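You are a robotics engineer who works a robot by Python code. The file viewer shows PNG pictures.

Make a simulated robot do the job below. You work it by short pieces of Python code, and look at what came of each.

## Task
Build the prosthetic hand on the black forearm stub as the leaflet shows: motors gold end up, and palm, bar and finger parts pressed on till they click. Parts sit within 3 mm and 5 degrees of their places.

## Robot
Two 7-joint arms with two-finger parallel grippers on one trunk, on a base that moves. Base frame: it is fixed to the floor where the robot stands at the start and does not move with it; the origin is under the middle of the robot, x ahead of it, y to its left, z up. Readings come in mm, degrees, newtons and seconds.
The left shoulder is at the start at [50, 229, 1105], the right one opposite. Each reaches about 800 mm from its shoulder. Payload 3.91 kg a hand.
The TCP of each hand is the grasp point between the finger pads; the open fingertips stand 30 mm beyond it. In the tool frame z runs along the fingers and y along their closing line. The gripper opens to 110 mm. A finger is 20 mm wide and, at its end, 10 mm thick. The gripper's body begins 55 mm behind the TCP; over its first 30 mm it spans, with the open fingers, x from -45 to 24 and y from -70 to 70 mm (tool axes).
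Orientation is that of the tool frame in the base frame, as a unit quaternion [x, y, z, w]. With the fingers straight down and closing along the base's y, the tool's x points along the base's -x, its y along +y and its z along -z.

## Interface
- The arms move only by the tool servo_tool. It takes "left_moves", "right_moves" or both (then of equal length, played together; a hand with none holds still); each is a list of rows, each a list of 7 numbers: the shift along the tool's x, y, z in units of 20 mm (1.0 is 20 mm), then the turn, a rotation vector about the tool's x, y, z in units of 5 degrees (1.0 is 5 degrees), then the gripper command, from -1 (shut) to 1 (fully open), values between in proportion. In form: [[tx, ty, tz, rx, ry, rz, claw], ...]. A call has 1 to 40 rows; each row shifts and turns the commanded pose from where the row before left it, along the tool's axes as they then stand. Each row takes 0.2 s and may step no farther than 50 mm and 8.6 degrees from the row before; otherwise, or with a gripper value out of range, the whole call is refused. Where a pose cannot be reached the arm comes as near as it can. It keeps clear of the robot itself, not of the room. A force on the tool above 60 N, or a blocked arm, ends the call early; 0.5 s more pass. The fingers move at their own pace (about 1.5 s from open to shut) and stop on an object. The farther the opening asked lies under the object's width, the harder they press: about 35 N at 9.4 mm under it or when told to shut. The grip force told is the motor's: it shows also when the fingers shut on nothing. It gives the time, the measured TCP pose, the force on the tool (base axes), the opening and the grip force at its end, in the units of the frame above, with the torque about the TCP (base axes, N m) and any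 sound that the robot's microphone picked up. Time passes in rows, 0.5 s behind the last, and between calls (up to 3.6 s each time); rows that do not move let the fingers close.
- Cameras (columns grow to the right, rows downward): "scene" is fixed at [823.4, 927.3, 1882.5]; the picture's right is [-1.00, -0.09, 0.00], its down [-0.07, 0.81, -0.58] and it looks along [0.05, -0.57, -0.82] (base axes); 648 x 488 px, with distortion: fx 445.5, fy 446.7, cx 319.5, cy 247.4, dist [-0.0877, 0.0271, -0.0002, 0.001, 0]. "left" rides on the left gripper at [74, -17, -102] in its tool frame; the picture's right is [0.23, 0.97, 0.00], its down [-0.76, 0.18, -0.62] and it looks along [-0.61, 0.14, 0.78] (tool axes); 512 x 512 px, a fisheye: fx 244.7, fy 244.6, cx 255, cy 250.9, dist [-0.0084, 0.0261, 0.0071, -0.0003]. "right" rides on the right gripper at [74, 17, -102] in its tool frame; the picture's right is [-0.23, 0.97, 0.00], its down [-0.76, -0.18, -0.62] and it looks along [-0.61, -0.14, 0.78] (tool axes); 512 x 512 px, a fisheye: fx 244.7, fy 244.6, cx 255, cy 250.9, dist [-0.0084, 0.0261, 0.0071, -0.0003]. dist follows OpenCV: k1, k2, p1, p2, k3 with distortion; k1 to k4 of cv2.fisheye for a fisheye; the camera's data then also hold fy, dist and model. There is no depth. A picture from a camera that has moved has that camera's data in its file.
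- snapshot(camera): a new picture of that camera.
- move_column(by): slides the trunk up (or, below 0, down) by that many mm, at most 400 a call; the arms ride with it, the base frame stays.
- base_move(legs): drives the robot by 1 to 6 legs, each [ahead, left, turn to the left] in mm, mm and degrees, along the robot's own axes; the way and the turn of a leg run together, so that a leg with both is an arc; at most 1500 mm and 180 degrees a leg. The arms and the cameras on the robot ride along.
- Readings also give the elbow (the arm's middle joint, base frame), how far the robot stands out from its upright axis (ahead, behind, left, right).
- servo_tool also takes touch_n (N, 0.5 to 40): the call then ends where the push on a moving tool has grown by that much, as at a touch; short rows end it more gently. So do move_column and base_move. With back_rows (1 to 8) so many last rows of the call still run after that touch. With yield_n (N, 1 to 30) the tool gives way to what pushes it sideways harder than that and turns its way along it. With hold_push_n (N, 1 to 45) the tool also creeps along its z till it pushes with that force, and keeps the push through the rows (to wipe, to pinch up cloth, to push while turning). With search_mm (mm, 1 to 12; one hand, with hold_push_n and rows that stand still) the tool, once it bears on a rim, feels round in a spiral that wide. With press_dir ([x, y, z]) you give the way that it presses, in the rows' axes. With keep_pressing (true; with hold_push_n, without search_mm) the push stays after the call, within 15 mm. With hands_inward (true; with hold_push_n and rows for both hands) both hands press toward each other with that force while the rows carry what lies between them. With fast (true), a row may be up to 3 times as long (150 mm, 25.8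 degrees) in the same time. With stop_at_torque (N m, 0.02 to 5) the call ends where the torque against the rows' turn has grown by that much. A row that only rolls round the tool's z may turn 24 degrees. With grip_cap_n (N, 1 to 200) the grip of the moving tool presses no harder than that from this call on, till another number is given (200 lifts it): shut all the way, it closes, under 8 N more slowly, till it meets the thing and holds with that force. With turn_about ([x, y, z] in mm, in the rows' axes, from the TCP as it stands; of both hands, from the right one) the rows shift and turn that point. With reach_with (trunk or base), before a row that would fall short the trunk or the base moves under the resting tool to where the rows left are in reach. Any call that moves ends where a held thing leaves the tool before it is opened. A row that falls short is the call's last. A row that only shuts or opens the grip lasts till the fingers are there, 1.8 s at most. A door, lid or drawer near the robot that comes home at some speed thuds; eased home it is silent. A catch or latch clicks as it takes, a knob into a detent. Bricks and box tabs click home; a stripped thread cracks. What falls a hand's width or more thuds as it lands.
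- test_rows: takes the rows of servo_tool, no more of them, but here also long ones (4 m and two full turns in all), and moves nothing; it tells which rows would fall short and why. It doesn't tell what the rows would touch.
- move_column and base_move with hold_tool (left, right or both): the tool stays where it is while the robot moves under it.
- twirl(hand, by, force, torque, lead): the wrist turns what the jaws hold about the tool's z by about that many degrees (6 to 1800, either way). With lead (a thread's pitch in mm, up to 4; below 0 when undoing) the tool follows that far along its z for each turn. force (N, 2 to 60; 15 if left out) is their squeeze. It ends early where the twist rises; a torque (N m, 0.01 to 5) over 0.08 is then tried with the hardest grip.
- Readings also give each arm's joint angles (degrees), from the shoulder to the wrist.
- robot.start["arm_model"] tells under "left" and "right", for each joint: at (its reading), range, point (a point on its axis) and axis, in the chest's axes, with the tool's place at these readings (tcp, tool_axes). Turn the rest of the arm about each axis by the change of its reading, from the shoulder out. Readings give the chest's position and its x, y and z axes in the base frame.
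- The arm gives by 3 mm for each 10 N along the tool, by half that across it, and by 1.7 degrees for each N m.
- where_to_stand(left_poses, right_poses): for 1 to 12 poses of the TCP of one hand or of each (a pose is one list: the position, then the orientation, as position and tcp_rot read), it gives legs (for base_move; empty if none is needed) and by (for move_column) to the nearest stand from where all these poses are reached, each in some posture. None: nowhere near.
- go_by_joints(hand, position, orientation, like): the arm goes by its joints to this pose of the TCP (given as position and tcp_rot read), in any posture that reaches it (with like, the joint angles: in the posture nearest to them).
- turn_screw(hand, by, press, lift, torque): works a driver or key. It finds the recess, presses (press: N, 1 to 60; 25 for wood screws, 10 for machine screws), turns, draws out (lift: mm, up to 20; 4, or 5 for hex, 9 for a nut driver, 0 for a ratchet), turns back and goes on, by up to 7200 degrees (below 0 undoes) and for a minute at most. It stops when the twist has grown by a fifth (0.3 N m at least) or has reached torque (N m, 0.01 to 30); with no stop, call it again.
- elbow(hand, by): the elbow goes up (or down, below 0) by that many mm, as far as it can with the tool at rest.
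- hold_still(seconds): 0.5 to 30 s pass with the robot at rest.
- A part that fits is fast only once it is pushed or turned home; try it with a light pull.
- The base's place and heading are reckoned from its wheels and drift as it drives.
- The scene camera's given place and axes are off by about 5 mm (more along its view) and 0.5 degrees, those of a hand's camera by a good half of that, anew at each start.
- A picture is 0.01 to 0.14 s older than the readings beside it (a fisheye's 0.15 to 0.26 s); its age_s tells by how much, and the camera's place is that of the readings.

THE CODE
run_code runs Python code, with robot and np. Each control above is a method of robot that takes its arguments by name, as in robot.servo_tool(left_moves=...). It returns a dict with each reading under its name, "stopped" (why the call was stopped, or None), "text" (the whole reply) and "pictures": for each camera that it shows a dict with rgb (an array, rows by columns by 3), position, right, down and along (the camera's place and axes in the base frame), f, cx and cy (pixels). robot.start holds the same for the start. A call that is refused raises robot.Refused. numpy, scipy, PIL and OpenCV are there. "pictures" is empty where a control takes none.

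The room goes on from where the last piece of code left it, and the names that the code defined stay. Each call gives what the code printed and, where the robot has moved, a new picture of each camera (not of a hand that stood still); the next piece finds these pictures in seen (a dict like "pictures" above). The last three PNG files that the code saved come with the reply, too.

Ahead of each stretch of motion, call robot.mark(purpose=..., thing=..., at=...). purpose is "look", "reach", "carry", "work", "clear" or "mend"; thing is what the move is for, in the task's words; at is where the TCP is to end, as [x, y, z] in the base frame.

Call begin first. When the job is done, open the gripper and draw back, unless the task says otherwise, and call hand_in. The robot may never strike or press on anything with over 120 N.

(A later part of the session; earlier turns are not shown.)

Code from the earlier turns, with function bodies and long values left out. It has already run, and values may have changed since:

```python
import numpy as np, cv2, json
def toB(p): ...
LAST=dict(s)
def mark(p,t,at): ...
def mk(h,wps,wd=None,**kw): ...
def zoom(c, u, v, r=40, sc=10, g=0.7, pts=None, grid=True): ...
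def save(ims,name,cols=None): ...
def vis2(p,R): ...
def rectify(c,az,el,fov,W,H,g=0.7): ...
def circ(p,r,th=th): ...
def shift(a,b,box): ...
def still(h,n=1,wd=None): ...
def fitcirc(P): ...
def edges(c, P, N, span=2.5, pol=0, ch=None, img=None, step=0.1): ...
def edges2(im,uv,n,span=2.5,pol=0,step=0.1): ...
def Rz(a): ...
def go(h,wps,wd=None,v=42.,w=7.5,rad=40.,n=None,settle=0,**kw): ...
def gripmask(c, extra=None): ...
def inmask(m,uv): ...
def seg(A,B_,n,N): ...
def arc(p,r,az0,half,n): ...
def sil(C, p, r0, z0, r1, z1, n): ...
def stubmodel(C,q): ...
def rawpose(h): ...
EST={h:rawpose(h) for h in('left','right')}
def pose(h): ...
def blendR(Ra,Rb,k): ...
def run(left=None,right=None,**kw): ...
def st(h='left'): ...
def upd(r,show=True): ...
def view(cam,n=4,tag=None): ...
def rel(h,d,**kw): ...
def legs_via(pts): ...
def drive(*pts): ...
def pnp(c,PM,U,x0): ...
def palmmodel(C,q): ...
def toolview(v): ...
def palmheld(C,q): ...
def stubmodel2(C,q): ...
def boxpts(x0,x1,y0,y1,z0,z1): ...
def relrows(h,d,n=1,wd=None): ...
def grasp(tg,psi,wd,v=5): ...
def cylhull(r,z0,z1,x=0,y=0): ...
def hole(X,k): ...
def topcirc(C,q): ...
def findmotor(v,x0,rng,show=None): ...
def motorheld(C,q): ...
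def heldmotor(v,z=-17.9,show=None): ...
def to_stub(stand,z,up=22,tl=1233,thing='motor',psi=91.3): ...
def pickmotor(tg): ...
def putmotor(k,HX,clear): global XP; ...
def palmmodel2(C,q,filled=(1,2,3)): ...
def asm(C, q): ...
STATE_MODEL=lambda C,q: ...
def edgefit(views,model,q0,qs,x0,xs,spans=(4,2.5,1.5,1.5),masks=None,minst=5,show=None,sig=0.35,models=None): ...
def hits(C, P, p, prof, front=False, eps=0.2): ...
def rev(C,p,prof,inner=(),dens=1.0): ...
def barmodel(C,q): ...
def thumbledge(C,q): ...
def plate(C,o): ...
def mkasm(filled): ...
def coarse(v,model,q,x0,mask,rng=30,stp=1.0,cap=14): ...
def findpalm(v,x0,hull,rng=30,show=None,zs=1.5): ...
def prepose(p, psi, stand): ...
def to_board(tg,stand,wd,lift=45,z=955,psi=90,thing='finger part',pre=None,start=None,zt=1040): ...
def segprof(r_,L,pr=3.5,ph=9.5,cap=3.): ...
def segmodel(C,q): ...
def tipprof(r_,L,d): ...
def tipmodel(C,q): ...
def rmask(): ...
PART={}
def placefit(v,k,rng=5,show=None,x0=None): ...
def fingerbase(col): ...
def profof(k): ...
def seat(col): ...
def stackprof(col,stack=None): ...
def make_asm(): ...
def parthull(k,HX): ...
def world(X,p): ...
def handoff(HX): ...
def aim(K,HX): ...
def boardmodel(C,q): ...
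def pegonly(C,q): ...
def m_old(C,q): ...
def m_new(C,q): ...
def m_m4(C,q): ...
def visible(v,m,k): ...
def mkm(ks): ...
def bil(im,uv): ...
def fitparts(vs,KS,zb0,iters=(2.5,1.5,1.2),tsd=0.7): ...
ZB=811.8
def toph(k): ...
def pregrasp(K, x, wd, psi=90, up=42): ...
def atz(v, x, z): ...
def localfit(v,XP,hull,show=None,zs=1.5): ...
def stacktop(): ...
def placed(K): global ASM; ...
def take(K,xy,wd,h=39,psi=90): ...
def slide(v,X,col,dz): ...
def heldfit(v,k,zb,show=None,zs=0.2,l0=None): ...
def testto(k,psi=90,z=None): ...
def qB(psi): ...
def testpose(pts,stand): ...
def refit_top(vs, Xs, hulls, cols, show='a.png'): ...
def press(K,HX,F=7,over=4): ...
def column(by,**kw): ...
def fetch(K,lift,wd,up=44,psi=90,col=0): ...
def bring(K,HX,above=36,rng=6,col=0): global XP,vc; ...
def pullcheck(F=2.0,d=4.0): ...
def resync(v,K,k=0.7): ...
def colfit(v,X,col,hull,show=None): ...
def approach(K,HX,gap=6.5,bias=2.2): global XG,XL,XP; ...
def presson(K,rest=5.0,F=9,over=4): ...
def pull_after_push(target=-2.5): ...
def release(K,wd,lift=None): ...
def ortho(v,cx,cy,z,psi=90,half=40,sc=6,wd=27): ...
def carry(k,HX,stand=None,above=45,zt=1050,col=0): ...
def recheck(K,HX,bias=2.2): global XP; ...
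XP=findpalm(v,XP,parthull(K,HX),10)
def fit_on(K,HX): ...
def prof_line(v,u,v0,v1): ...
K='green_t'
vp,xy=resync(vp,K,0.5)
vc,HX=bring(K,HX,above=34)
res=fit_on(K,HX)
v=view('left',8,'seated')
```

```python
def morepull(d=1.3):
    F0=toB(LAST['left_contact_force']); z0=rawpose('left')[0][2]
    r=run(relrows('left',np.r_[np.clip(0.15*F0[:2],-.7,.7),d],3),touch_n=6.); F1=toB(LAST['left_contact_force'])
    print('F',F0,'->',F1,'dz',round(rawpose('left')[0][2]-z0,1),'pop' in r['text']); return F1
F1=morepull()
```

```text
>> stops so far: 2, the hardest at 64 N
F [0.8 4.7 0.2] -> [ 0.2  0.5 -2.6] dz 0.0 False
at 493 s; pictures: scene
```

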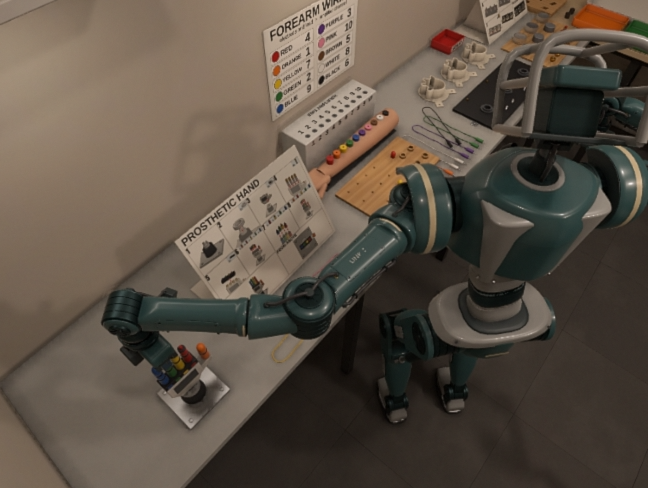

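```python
placed(K); lift=release(K,27,30); K='yellow_t'
vp,xy=fetch(K,lift,27,psi=75)
vp,xy=resync(vp,K,0.5)
save([ortho(vp,xy[0],xy[1],ZB+3,75)],'b.png')
```

```text
>> stops so far: 2, the hardest at 64 N
open 27.1 lift 30 pop False
rows 31
>> stops so far: 2, the hardest at 64 N
left read [609.  326.8 881.7] est [608.6 327.3 880.5] yaw 75.3 zax [ 0.2 -0.1] F [ 0.3 -0.5 -0.4] T [-27. -31.  30.] w 27.1 g 0.2
   q [65.6, 26.8, -80.6, 92.1, -111.8, 88.6, -2.7] base [193.  545.8 -38.4] chest z 1202.3 t 499.6
yellow_t [608.03, 326.22, 809.31] (6.7, 4.4) [46] [0.33] [0.93]
part [608.  324.9] off [-0.5 -2.4]
yellow_t [608.27, 326.12, 809.69] (6.9, 4.2) [46] [0.3] [0.93]
part [608.3 325.1] off [-0.5 -1.9]
at 500 s; pictures: scene, left, a.png, b.png
```

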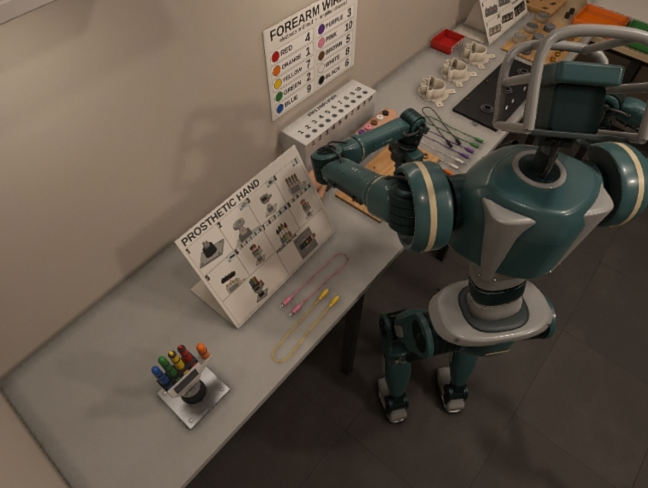

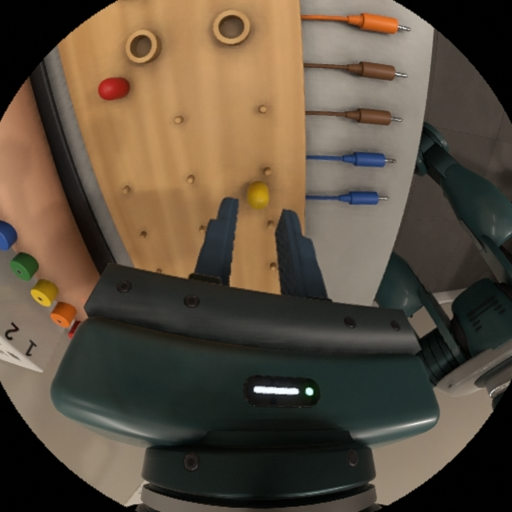

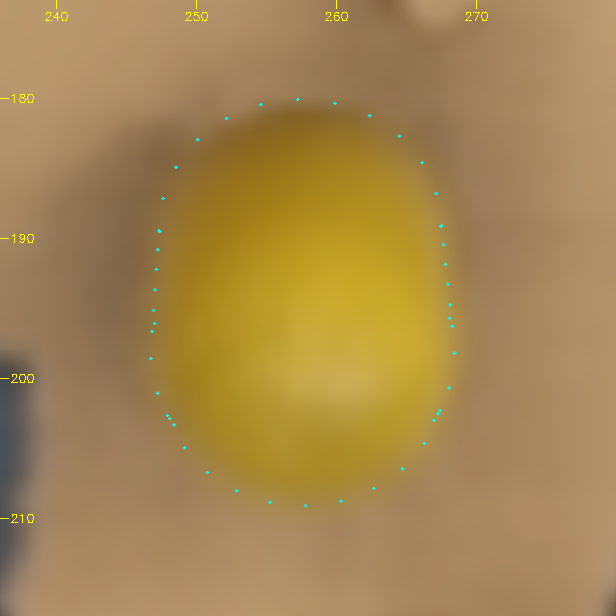

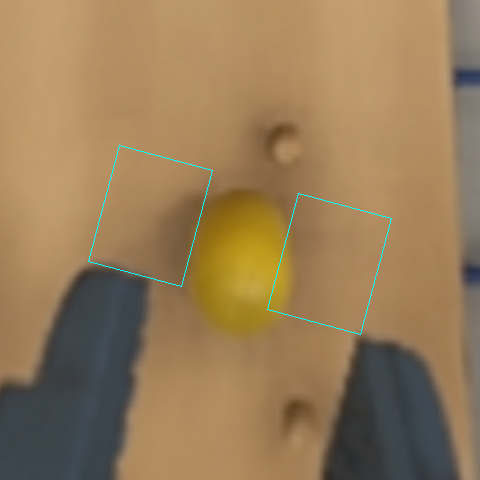

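```python
vg,HX=take(K,xy+[0,0.3],27,h=34.5,psi=75)
```

```text
>> stops so far: 2, the hardest at 64 N
left read [609.4 324.  846.3] est [608.7 324.9 846.3] yaw 75.3 zax [ 0.1 -0.2] F [ 0.6 -0.1 -0.2] T [ 20. -10. -10.] w 27.1 g 0.1
   q [62.8, 25.5, -82.5, 88.2, -114.4, 84.6, -4.2] base [193.  545.8 -38.4] chest z 1202.3 t 501.9
>> stops so far: 2, the hardest at 64 N
left read [609.3 324.  846.4] est [608.7 324.8 846.3] yaw 75.3 zax [ 0.1 -0.2] F [ 0.5 -0.   0.9] T [ -7. -42.  20.] w 15.0 g 34.8
   q [62.8, 25.5, -82.5, 88.3, -114.4, 84.6, -4.2] base [193.  545.8 -38.4] chest z 1202.3 t 502.7
zb -34.56
held [-0.28, 1.51, -34.57, 0.0, 0.17, 0.1] L 23.47 [26] [0.18] [0.88] [0.1, 0.17, 0.2, 0.0, 0.45, 0.27]
at 503 s; pictures: scene, left, a.png
```

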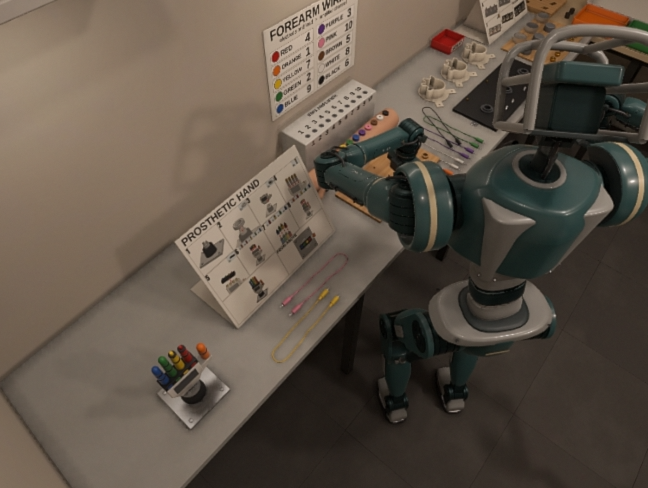

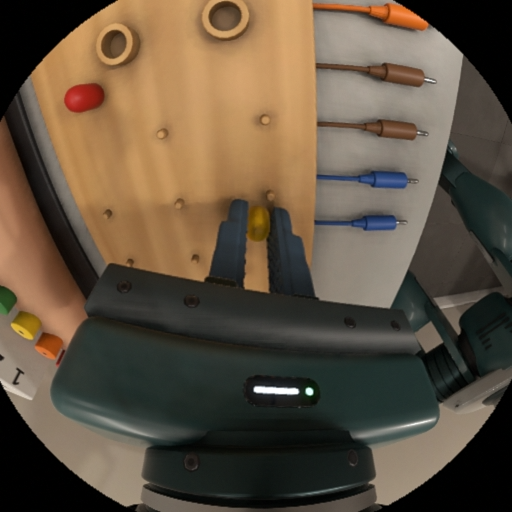

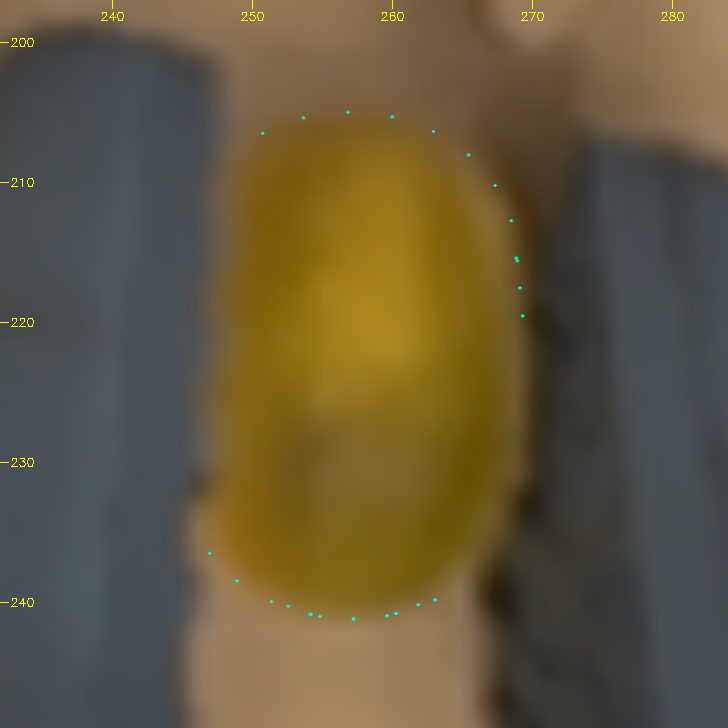

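```python
PART[K]['q'][1]=23.5
vc,HX=bring(K,HX,above=34)
print(aim(K,HX)-pose('left')[0])
va,d=approach(K,HX,gap=7,bias=1.6)
```

```text
>> stops so far: 2, the hardest at 64 N
left read [ 570.3 1196.2 1100. ] est [ 568.4 1197.1 1100.1] yaw 92.5 zax [0.1 0.1] F [ 0.3 -1.  -0.4] T [-36.  -1. -10.] w 15.0 g 35.1
   q [81.3, 136.4, -75.8, 59.1, -88.9, 100.3, -125.6] base [193.  545.8 -38.4] chest z 1199.6 t 509.0
palm [564.24, 1211.27, 939.07, 2.33, 0.04, 0.09] (8.4, 5.3) [464] [0.3] [0.83] [0.05, 0.08, 0.32, 0.06]
held [-0.1, 1.66, -34.56, 0.0, 0.06, -0.1] L 23.54 [24] [0.23] [0.83] [0.12, 0.16, 0.2, 0.0, 0.45, 0.27]
[ -2.5   0.7 -41.8]
>> stops so far: 2, the hardest at 64 N
left read [ 566.4 1196.9 1074.7] est [ 566.1 1197.4 1074.8] yaw 92.5 zax [0.1 0.1] F [0.7 0.1 0.5] T [-14.   2.  20.] w 15.0 g 35.3
   q [84.1, 137.3, -79.6, 60.9, -89.5, 97.7, -125.2] base [193.  545.8 -38.4] chest z 1199.6 t 510.3
palm [565.14, 1210.05, 938.77, 2.26, -0.14, 0.08] (6.9, 0) [387] [0.31] [0.83] [0.05, 0.07, 0.33, 0.06]
column [565.17, 1210.43, 938.77] [59] [0.31] [0.86] [0.06, 0.09]
seat global/column [ 566.5 1198.4 1023.1] [ 566.4 1198.6 1023. ]
corr [  0.6  -0.5 -17.1]
at 510 s; pictures: scene, left, b.png, a.png
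```

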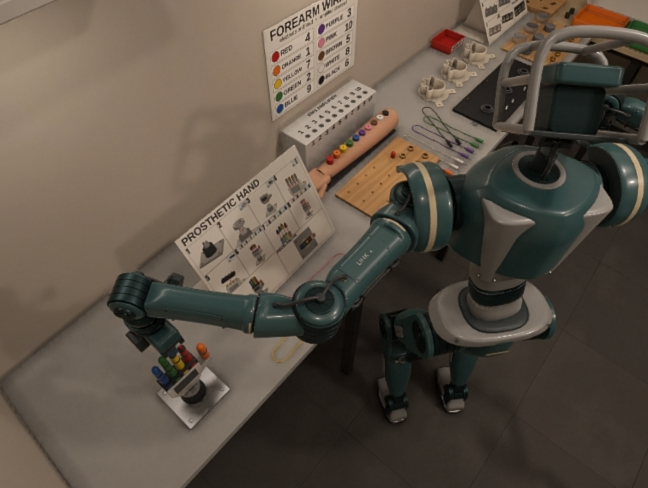

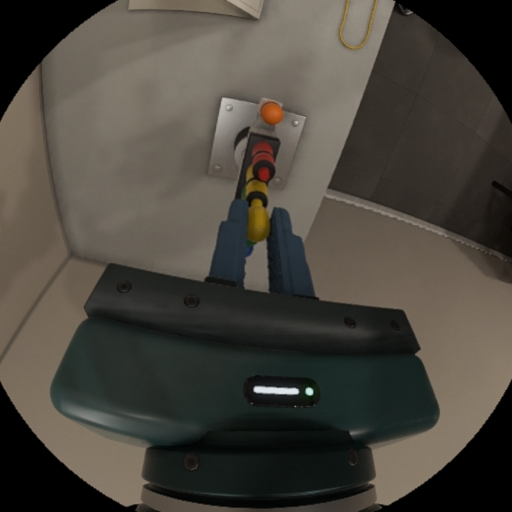

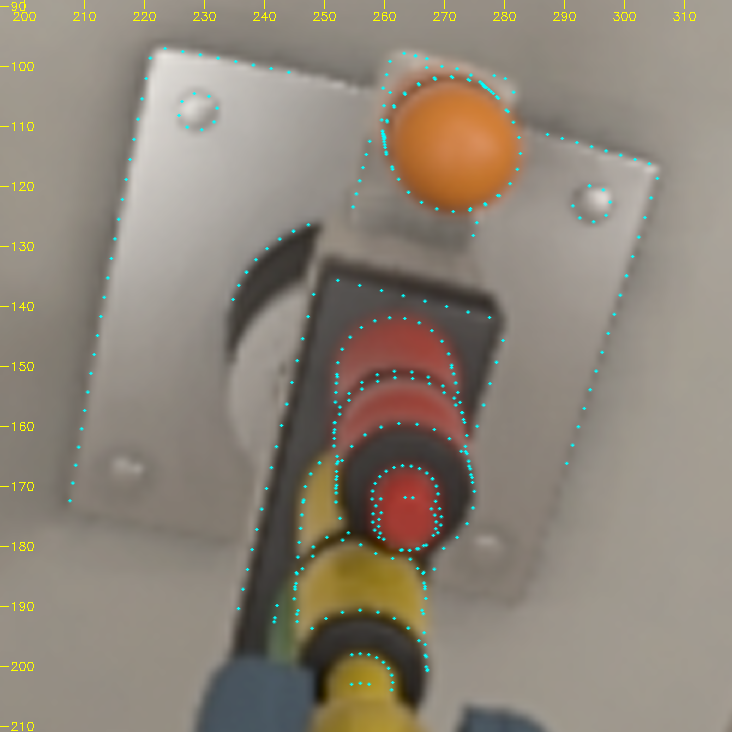

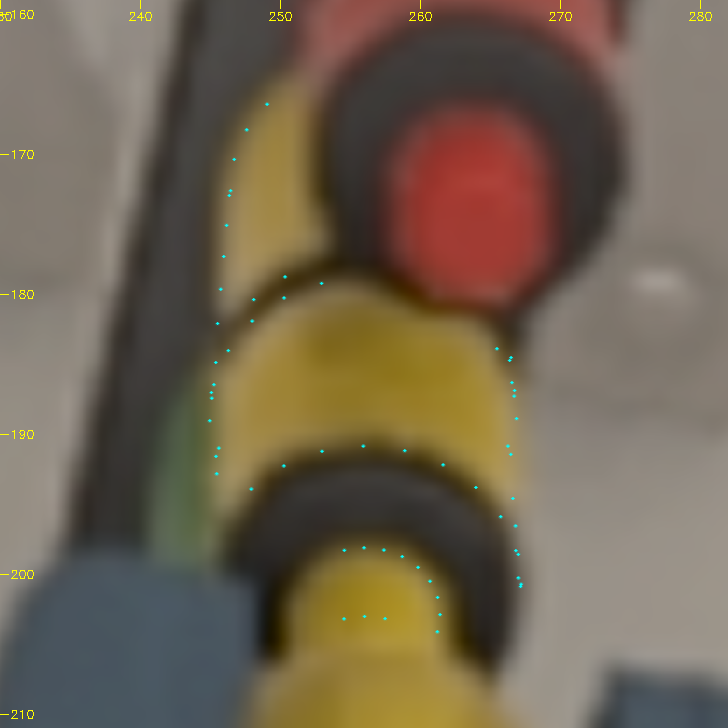

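```python
def fit_on(K,HX,F=13):
    tg=aim(K,HX); ok=press(K,HX,F=F,over=5.5); h=rawpose('left')[0][2]-tg[2]; print('snap',ok)
    if not ok and h<7:
        r=run(still('left',4),hold_push_n=14); st(); ok='snap' in r['text']; print('steady push: snap',ok,'height',round(rawpose('left')[0][2]-tg[2],1))
    if not ok: return False,False
    F0=toB(LAST['left_contact_force']); z0=rawpose('left')[0][2]
    if F0[2]>5: upd(robot.hold_still(seconds=0.5)); F0=toB(LAST['left_contact_force'])
    d=float((max(F0[2],0)+2.5)*0.42+0.3); n=max(3,int(np.ceil(d/0.6)))
    r=run(relrows('left',np.r_[np.clip(0.15*F0[:2],-.7,.7),d],n),touch_n=float(max(F0[2],0)+5)); F1=toB(LAST['left_contact_force']); pop='pop' in r['text']
    print('F',F0,'lift',round(d,1),'->',F1,'dz',round(rawpose('left')[0][2]-z0,1),'stopped',r['stopped'] is not None,'pop',pop)
    return True,bool((F1[2]<-1.2 or r['stopped'] is not None) and not pop)
res=fit_on(K,HX); print(res)
v=view('left',8,'seated'); save([zoom(v,260,205,36,12,g=0.6)],'c.png')
```

```text
>> heard: snap | stops so far: 2, the hardest at 64 N | stopped in row 10 (left hand): the force on the tool changed by as much as was asked; the commanded pose now lies on the row's line, as far along as the tool got
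left read [ 568.2 1197.3 1058.8] est [ 568.2 1197.3 1058.8] yaw 92.5 zax [0. 0.] F [ 0.4 -2.2  3.1] T [-55.  59.   0.] w 15.0 g 35.2
   q [85.8, 137.4, -82.3, 61.2, -89.6, 95.9, -125.1] base [193.  545.8 -38.4] chest z 1199.5 t 512.9
height over seat 1.2
snap True
>> stops so far: 2, the hardest at 64 N
F [ 0.4 -2.2  3.1] lift 2.7 -> [-0.7 -1.9 -2.6] dz 0.0 stopped False pop False
(True, True)
at 514 s; pictures: scene, left, c.png
```

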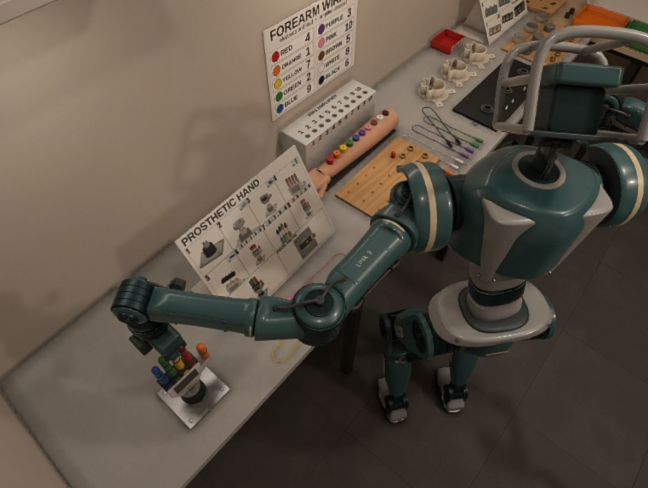

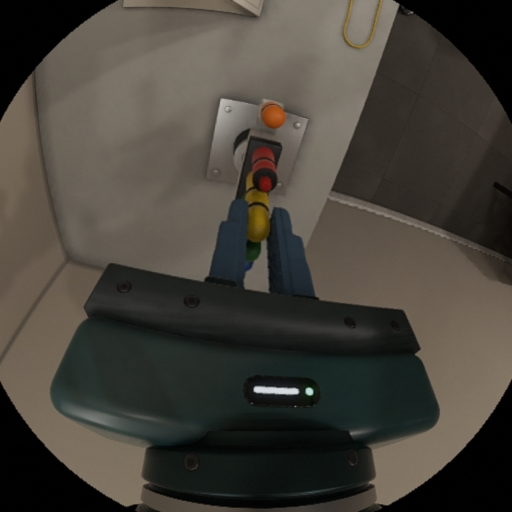

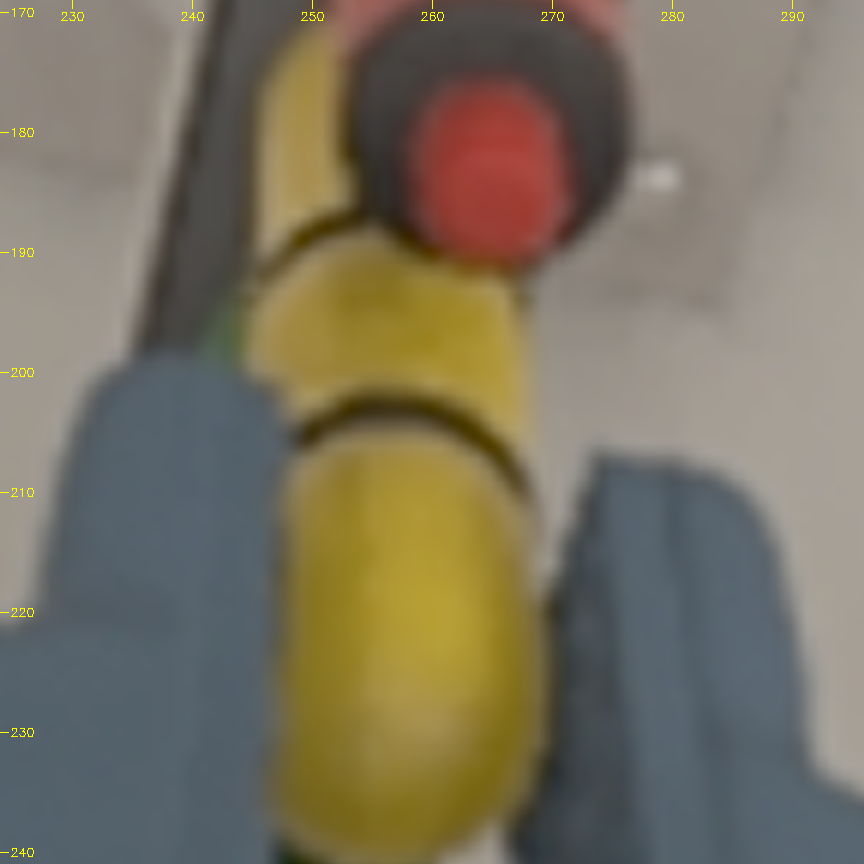

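```python
PART['tmp']=dict(pos=PART['red_t']['pos']+[3,-5]); t=testto('tmp',psi=75,z=843); del PART['tmp']; print(t)
if 'short' in t[0]: raise RuntimeError('reach')
placed(K); lift=release(K,27,30); K='red_t'
vp,xy=fetch(K,lift,27,psi=75)
vp,xy=resync(vp,K,0.5)
save([ortho(vp,xy[0],xy[1],ZB+3,75)],'b.png')
```

```text
('every row is in reach', 29)
>> stops so far: 2, the hardest at 64 N
open 26.7 lift 30 pop False
rows 32
>> stops so far: 2, the hardest at 64 N
left read [703.2 235.9 882.4] est [704.8 235.  880.5] yaw 74.8 zax [ 0.  -0.2] F [ 0.1 -0.3  0.3] T [-14.   2. -10.] w 26.7 g 0.1
   q [71.5, 6.7, -77.6, 45.7, -110.2, 84.2, -28.8] base [193.  545.8 -38.4] chest z 1203.2 t 521.3
red_t [709.12, 234.13, 809.86] (9.0, 4.0) [36] [0.13] [1.0]
part [709. 233.] off [ 4.3 -2. ]
red_t [708.34, 234.84, 810.29] (9.1, 4.4) [36] [0.12] [1.0]
part [708.3 234.1] off [ 4.3 -1.4]
at 521 s; pictures: scene, left, a.png, b.png
```

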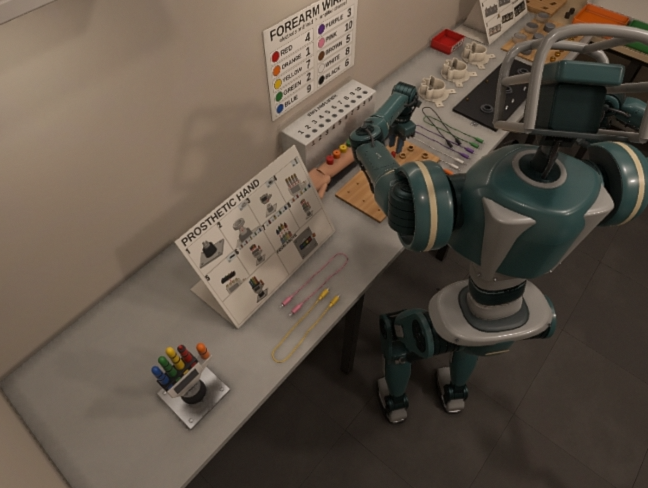

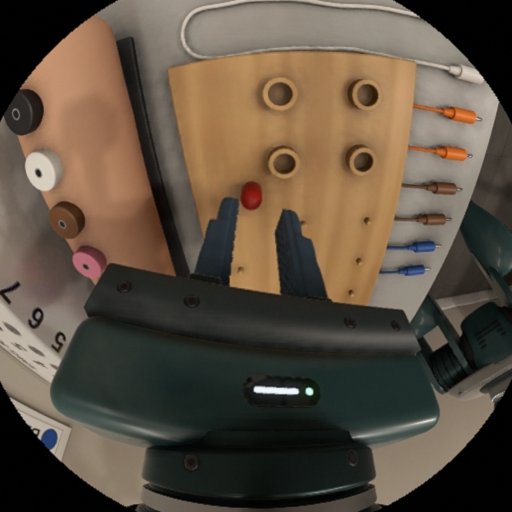

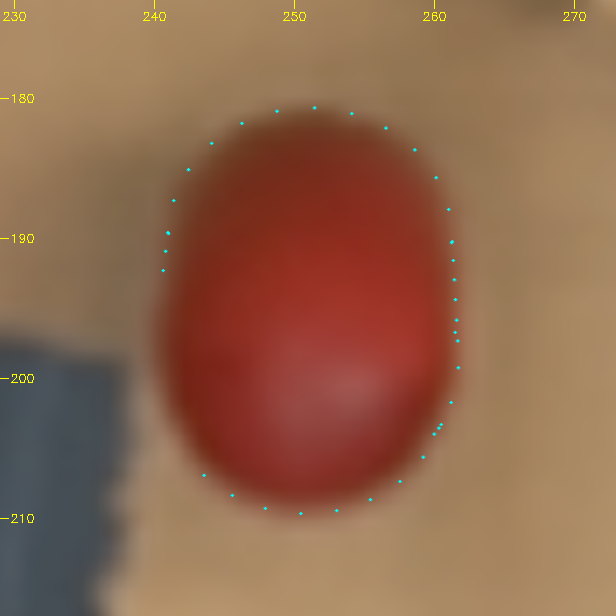

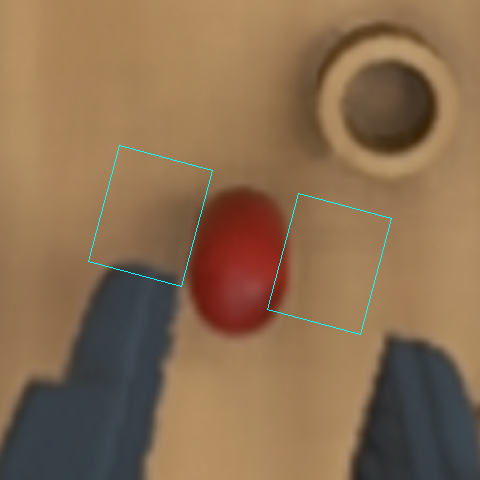

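```python
vg,HX=take(K,xy,27,h=34.5,psi=75)
```

```text
>> stops so far: 2, the hardest at 64 N
left read [707.9 233.6 845.9] est [708.2 233.9 846.2] yaw 74.8 zax [ 0.  -0.2] F [ 0.2 -0.6 -0.2] T [ -2. -14.  20.] w 26.7 g 0.1
   q [69.3, 2.9, -78.5, 36.8, -110.7, 79.4, -33.1] base [193.  545.8 -38.4] chest z 1203.2 t 523.4
>> stops so far: 2, the hardest at 64 N
left read [707.9 233.6 845.8] est [708.1 233.9 846.1] yaw 74.8 zax [ 0.  -0.2] F [-0.  -0.5 -0.5] T [-20.  10.  20.] w 14.9 g 35.1
   q [69.3, 2.9, -78.5, 36.8, -110.7, 79.4, -33.1] base [193.  545.8 -38.4] chest z 1203.2 t 524.2
zb -34.16
held [-0.52, 1.83, -34.13, 0.0, -0.14, 0.26] L 23.65 [24] [0.24] [0.96] [0.11, 0.17, 0.2, 0.0, 0.45, 0.26]
at 524 s; pictures: scene, left, a.png
```

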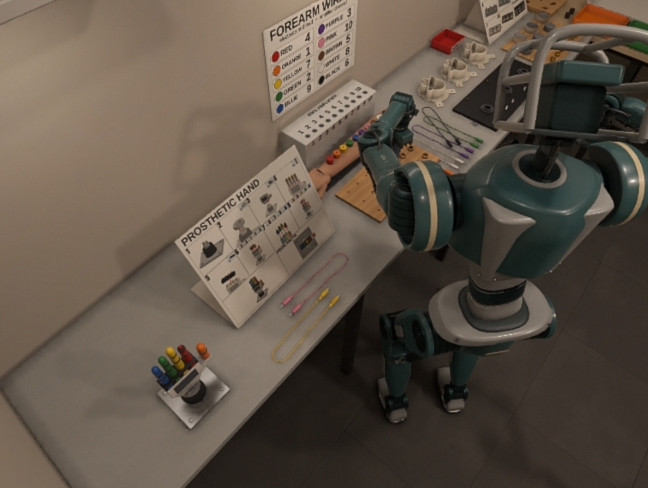

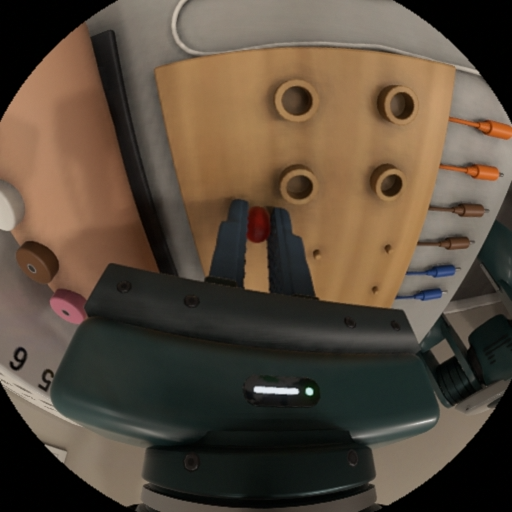

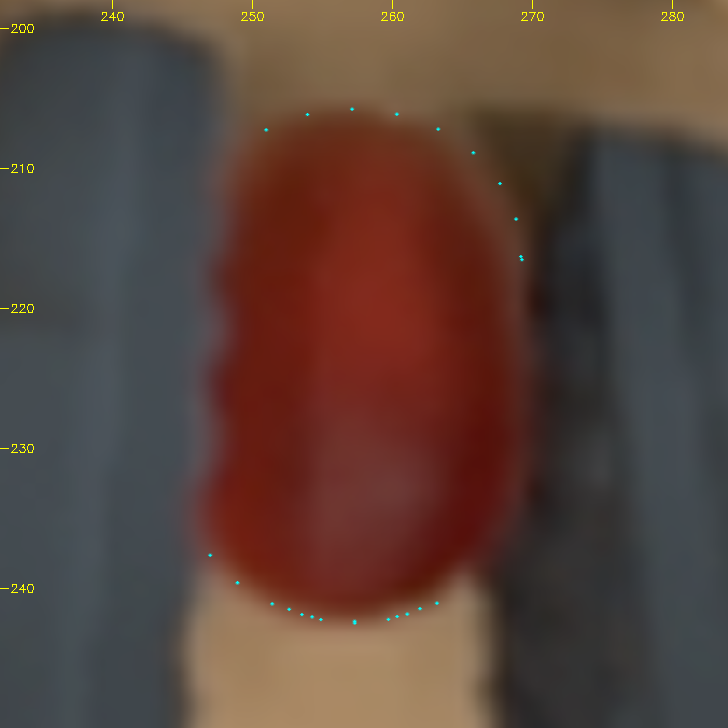

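```python
vc,HX=bring(K,HX,above=34)
print(aim(K,HX)-pose('left')[0])
va,d=approach(K,HX,gap=7,bias=2.0)
```

```text
>> stops so far: 2, the hardest at 64 N
left read [ 567.8 1172.5 1092.6] est [ 567.5 1173.8 1093.1] yaw 92.4 zax [-0.1  0.1] F [ 0.2  0.5 -0.6] T [ 14.  -2. -30.] w 14.9 g 35.2
   q [81.3, 140.5, -77.8, 68.7, -86.2, 98.6, -120.2] base [193.  545.8 -38.4] chest z 1197.7 t 530.9
palm [566.51, 1211.09, 939.47, 2.55, -0.02, 0.13] (5.5, 4.1) [317] [0.3] [0.79] [0.06, 0.13, 0.46, 0.08]
held [-0.23, 2.12, -34.16, 0.0, 0.25, -0.14] L 23.46 [24] [0.09] [1.0] [0.1, 0.15, 0.2, 0.0, 0.45, 0.26]
[  1.6   1.5 -42.1]
>> stops so far: 2, the hardest at 64 N
left read [ 569.  1175.2 1068.3] est [ 569.1 1175.2 1067.8] yaw 92.4 zax [-0.1  0.1] F [-0.8  0.1  0.4] T [-13. -34. -40.] w 14.9 g 34.8
   q [84.5, 140.2, -81.0, 69.0, -88.1, 96.7, -120.1] base [193.  545.8 -38.4] chest z 1197.2 t 532.2
palm [566.32, 1209.47, 941.05, 2.88, -0.02, 0.2] (4.6, 0) [264] [0.3] [0.77] [0.06, 0.11, 0.38, 0.07]
column [566.57, 1209.49, 941.05] [67] [0.23] [0.9] [0.06, 0.07]
seat global/column [ 568.9 1175.5 1018.4] [ 568.9 1175.5 1018.4]
corr [  0.2  -1.7 -15.2]
at 532 s; pictures: scene, left, b.png, a.png
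```

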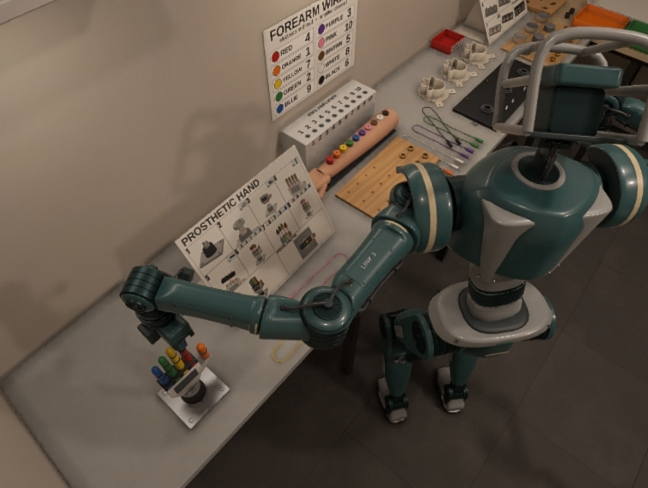

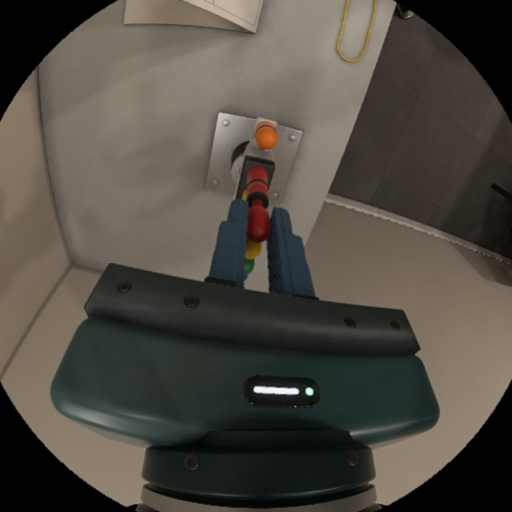

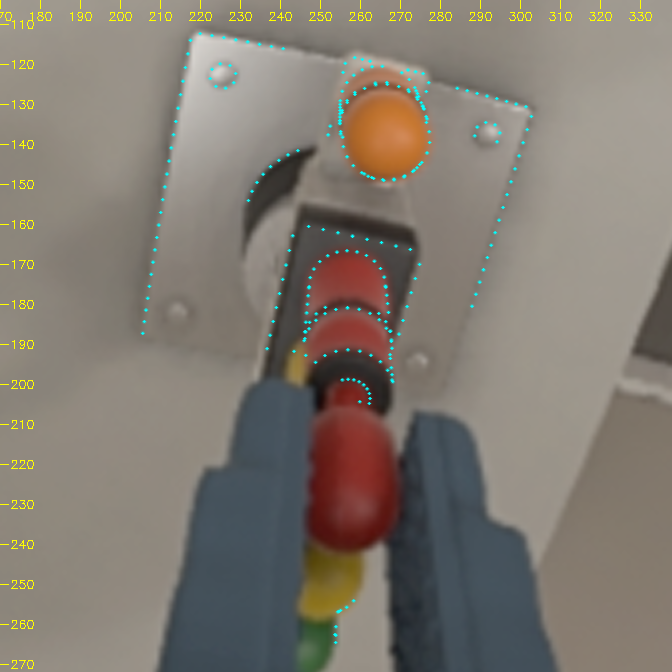

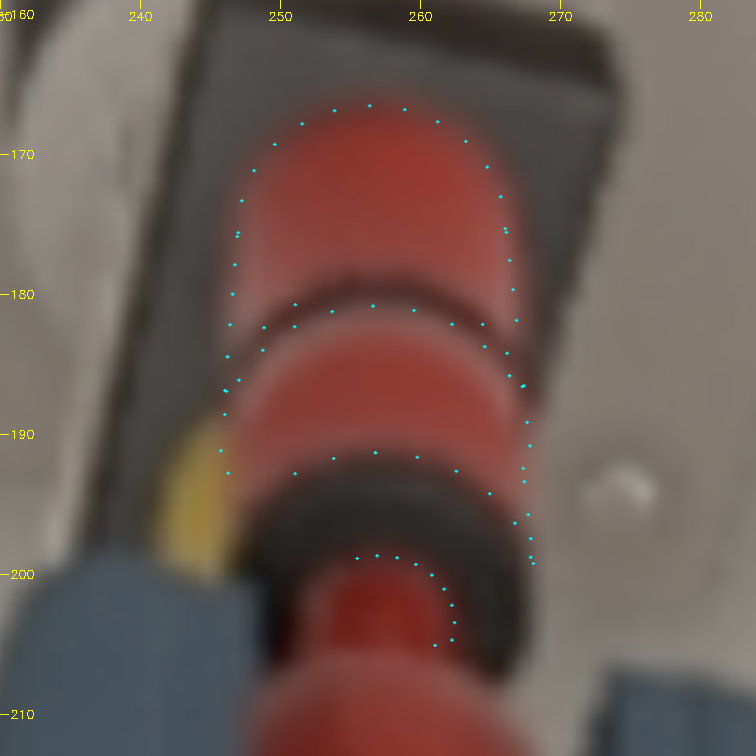

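```python
XP=slide(va,XP,'red',-1.1); print(aim(K,HX)-pose('left')[0])
res=fit_on(K,HX); print(res)
v=view('left',8,'seated'); save([zoom(v,260,205,36,12,g=0.6)],'c.png')
```

```text
[  0.   -1.1 -16.3]
>> stops so far: 2, the hardest at 64 N | stopped in row 8 (left hand): the force on the tool changed by as much as was asked; the commanded pose now lies on the row's line, as far along as the tool got
left read [ 568.2 1175.7 1056.5] est [ 568.2 1175.7 1056.5] yaw 92.5 zax [-0.2  0.2] F [-1.   2.2  0.9] T [65. 46. 10.] w 14.9 g 34.9
   q [85.4, 140.5, -82.8, 69.5, -88.3, 95.2, -120.0] base [192.9 545.9 -38.4] chest z 1196.9 t 534.3
height over seat 5.0
snap False
>> stops so far: 2, the hardest at 64 N
left read [ 567.9 1174.7 1052.4] est [ 567.9 1174.7 1052.4] yaw 92.4 zax [-0.   0.5] F [ 1.7  5.7 10.5] T [170. -14.  10.] w 14.9 g 35.3
   q [85.8, 140.8, -83.5, 70.2, -88.7, 94.3, -119.7] base [193.  545.8 -38.4] chest z 1197.0 t 535.5
steady push: snap False height 0.9
(False, False)
at 536 s; pictures: scene, left, c.png
```

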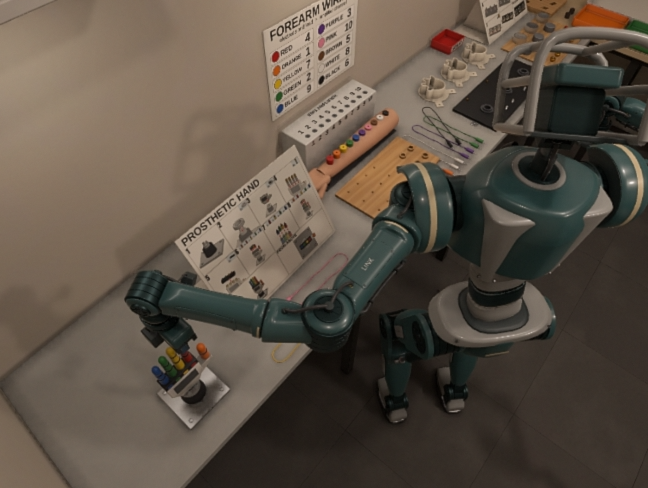

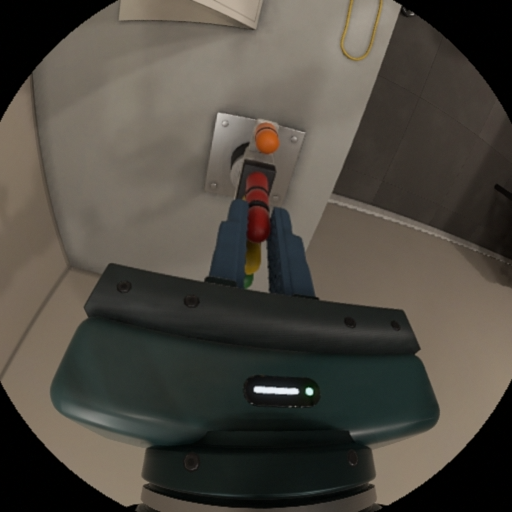

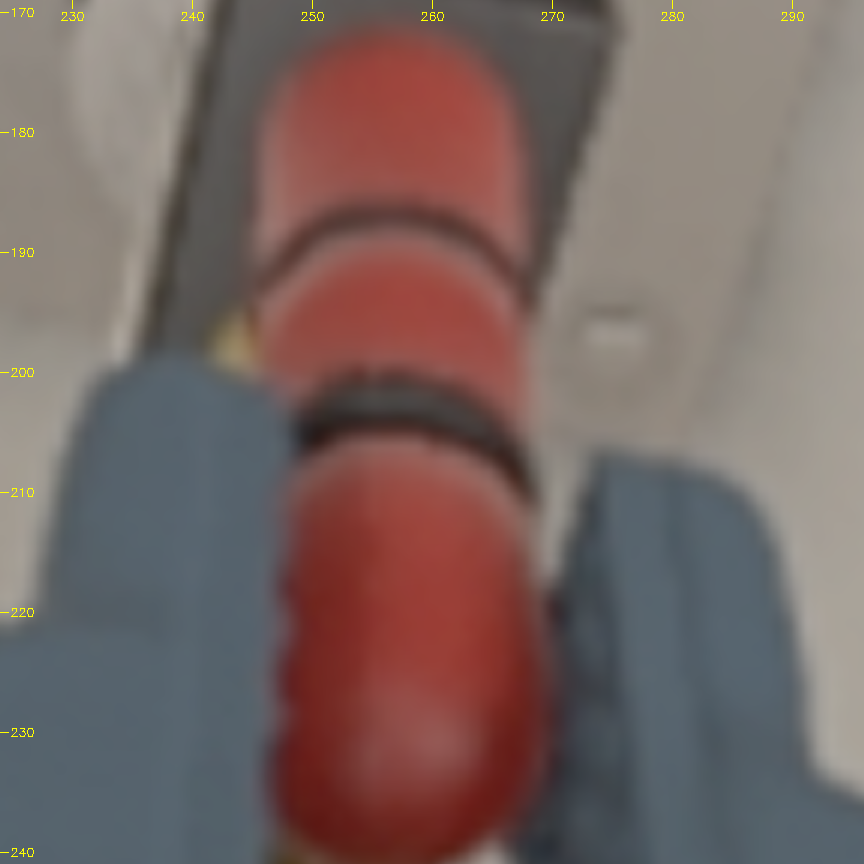

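```python
z0=rawpose('left')[0][2]
r=run(relrows('left',[0.25,0.9,0],2)+still('left',4),hold_push_n=16); st(); print('dz',round(rawpose('left')[0][2]-z0,1),'snap' in r['text'])
v=view('left',8,'seated'); save([zoom(v,260,205,36,12,g=0.6)],'c.png')
```

```text
>> heard: snap | stops so far: 2, the hardest at 64 N
left read [ 569.4 1174.9 1049.1] est [ 569.4 1174.9 1049.1] yaw 92.4 zax [-0.1  0.4] F [-0.2  4.3 15.4] T [144.   5.   0.] w 14.9 g 35.3
   q [86.1, 140.6, -84.2, 69.9, -88.7, 93.9, -119.8] base [193.  545.8 -38.4] chest z 1198.5 t 536.9
dz -3.3 True
at 537 s; pictures: scene, left, c.png
```

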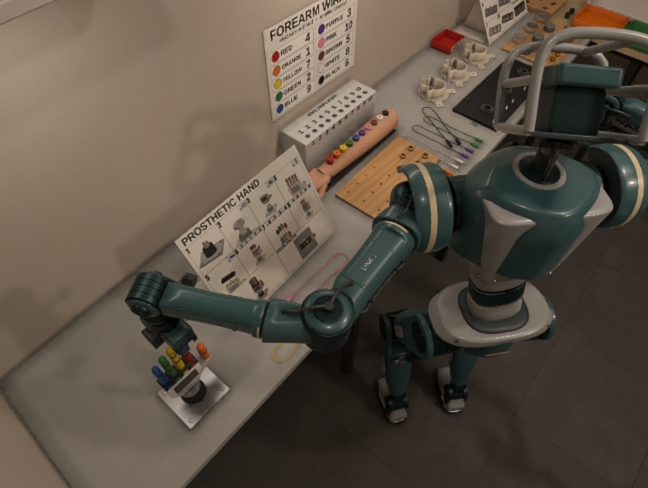

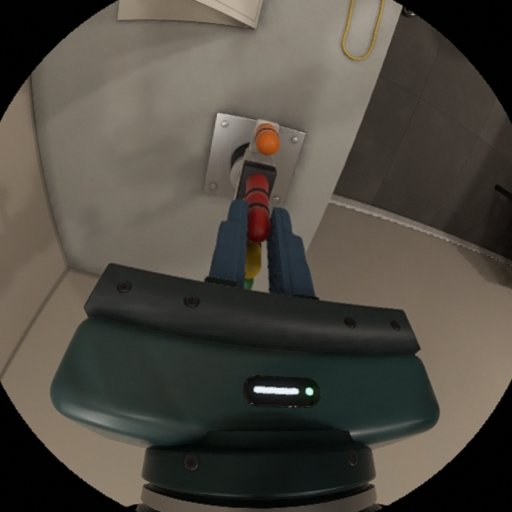

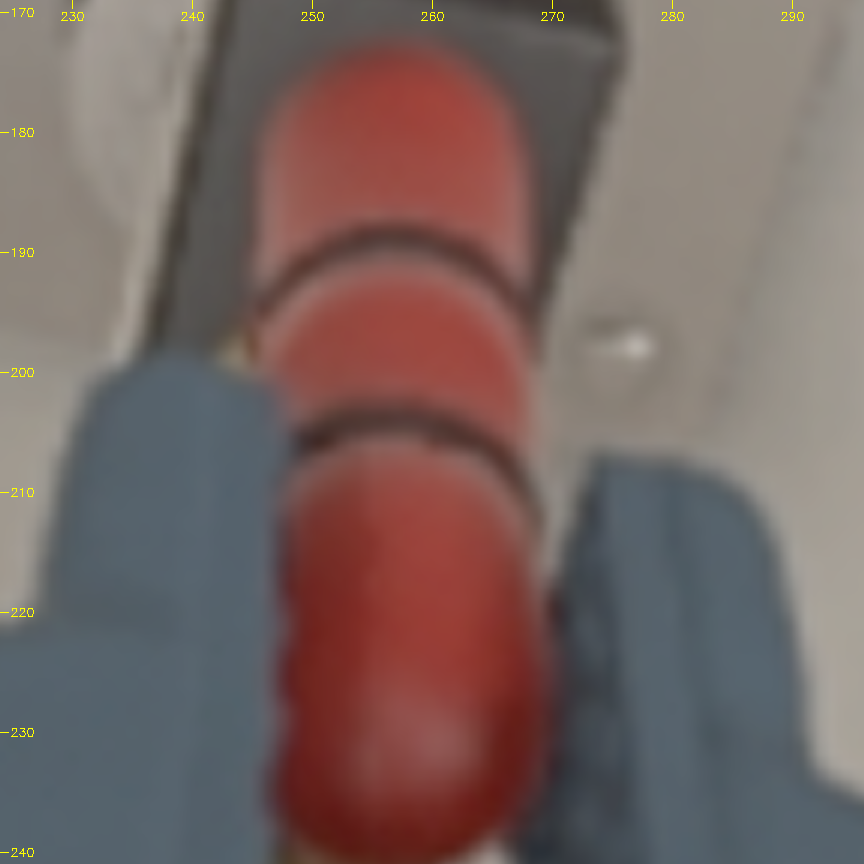

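```python
upd(robot.hold_still(seconds=0.5)); F0=toB(LAST['left_contact_force']); z0=rawpose('left')[0][2]
d=float((F0[2]+2.5)*0.37+0.3); n=int(np.ceil(d/0.6))
r=run(relrows('left',np.r_[np.clip(0.15*F0[:2],-.7,.7),d],n),touch_n=float(F0[2]+4)); F1=toB(LAST['left_contact_force'])
print('F',F0,'lift',round(d,1),'->',F1,'dz',round(rawpose('left')[0][2]-z0,1),'stopped',r['stopped'] is not None,'pop','pop' in r['text'])
```

```text
>> stops so far: 2, the hardest at 64 N
>> stops so far: 2, the hardest at 64 N
F [ 0.1  3.6 16. ] lift 7.1 -> [0.3 1.2 0.7] dz 0.1 stopped False pop False
at 540 s; pictures: scene
```

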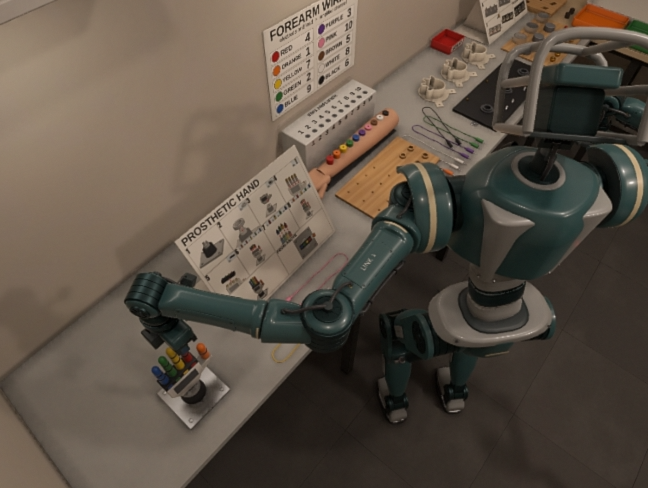

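```python
F1=morepull(1.6)
if F1[2]>-1.2 or 'pop' in LAST['text']: raise RuntimeError('look')
placed(K); p=rawpose('left')[0]
mark('clear','prosthetic hand',[575,1010,1130])
run(still('left',1,27)); print('open',LAST['left_width'],'pop' in LAST['text'])
p,R=rawpose('left'); EST['left']=(p,EST['left'][1]); R=EST['left'][1]
s0=(p+[0,0,36],R)
rows=mk('left',[(s0[0],None)],v=16)+mk('left',[(p+[0,-4,72],None),([575,1010,1130],None)],110,rad=50,start=s0)+still('left',2,110)
print(robot.test_rows(left_moves=rows)['text'])
run(rows); st()
sc_=view('scene',16); vf=view('left',8,'final')
save([zoom(sc_,188,380,50,10,g=0.7,grid=False)],'a.png')
```

```text
>> stops so far: 2, the hardest at 64 N
F [0.3 1.2 0.7] -> [-0.2  2.8 -4.2] dz 0.0 False
>> stops so far: 2, the hardest at 64 N
open 26.8 False
every row is in reach
>> stops so far: 2, the hardest at 64 N
left read [ 573.6 1006.9 1130.9] est [ 574.5 1008.9 1130.3] yaw 92.9 zax [0.  0.1] F [ 0.2  0.4 -0.4] T [-3. 22. 20.] w 109.9 g 0.1
   q [87.2, 146.9, -67.5, 107.0, -81.4, 109.2, -86.9] base [193.  545.8 -38.4] chest z 1200.9 t 545.1
at 545 s; pictures: scene, left, a.png
```

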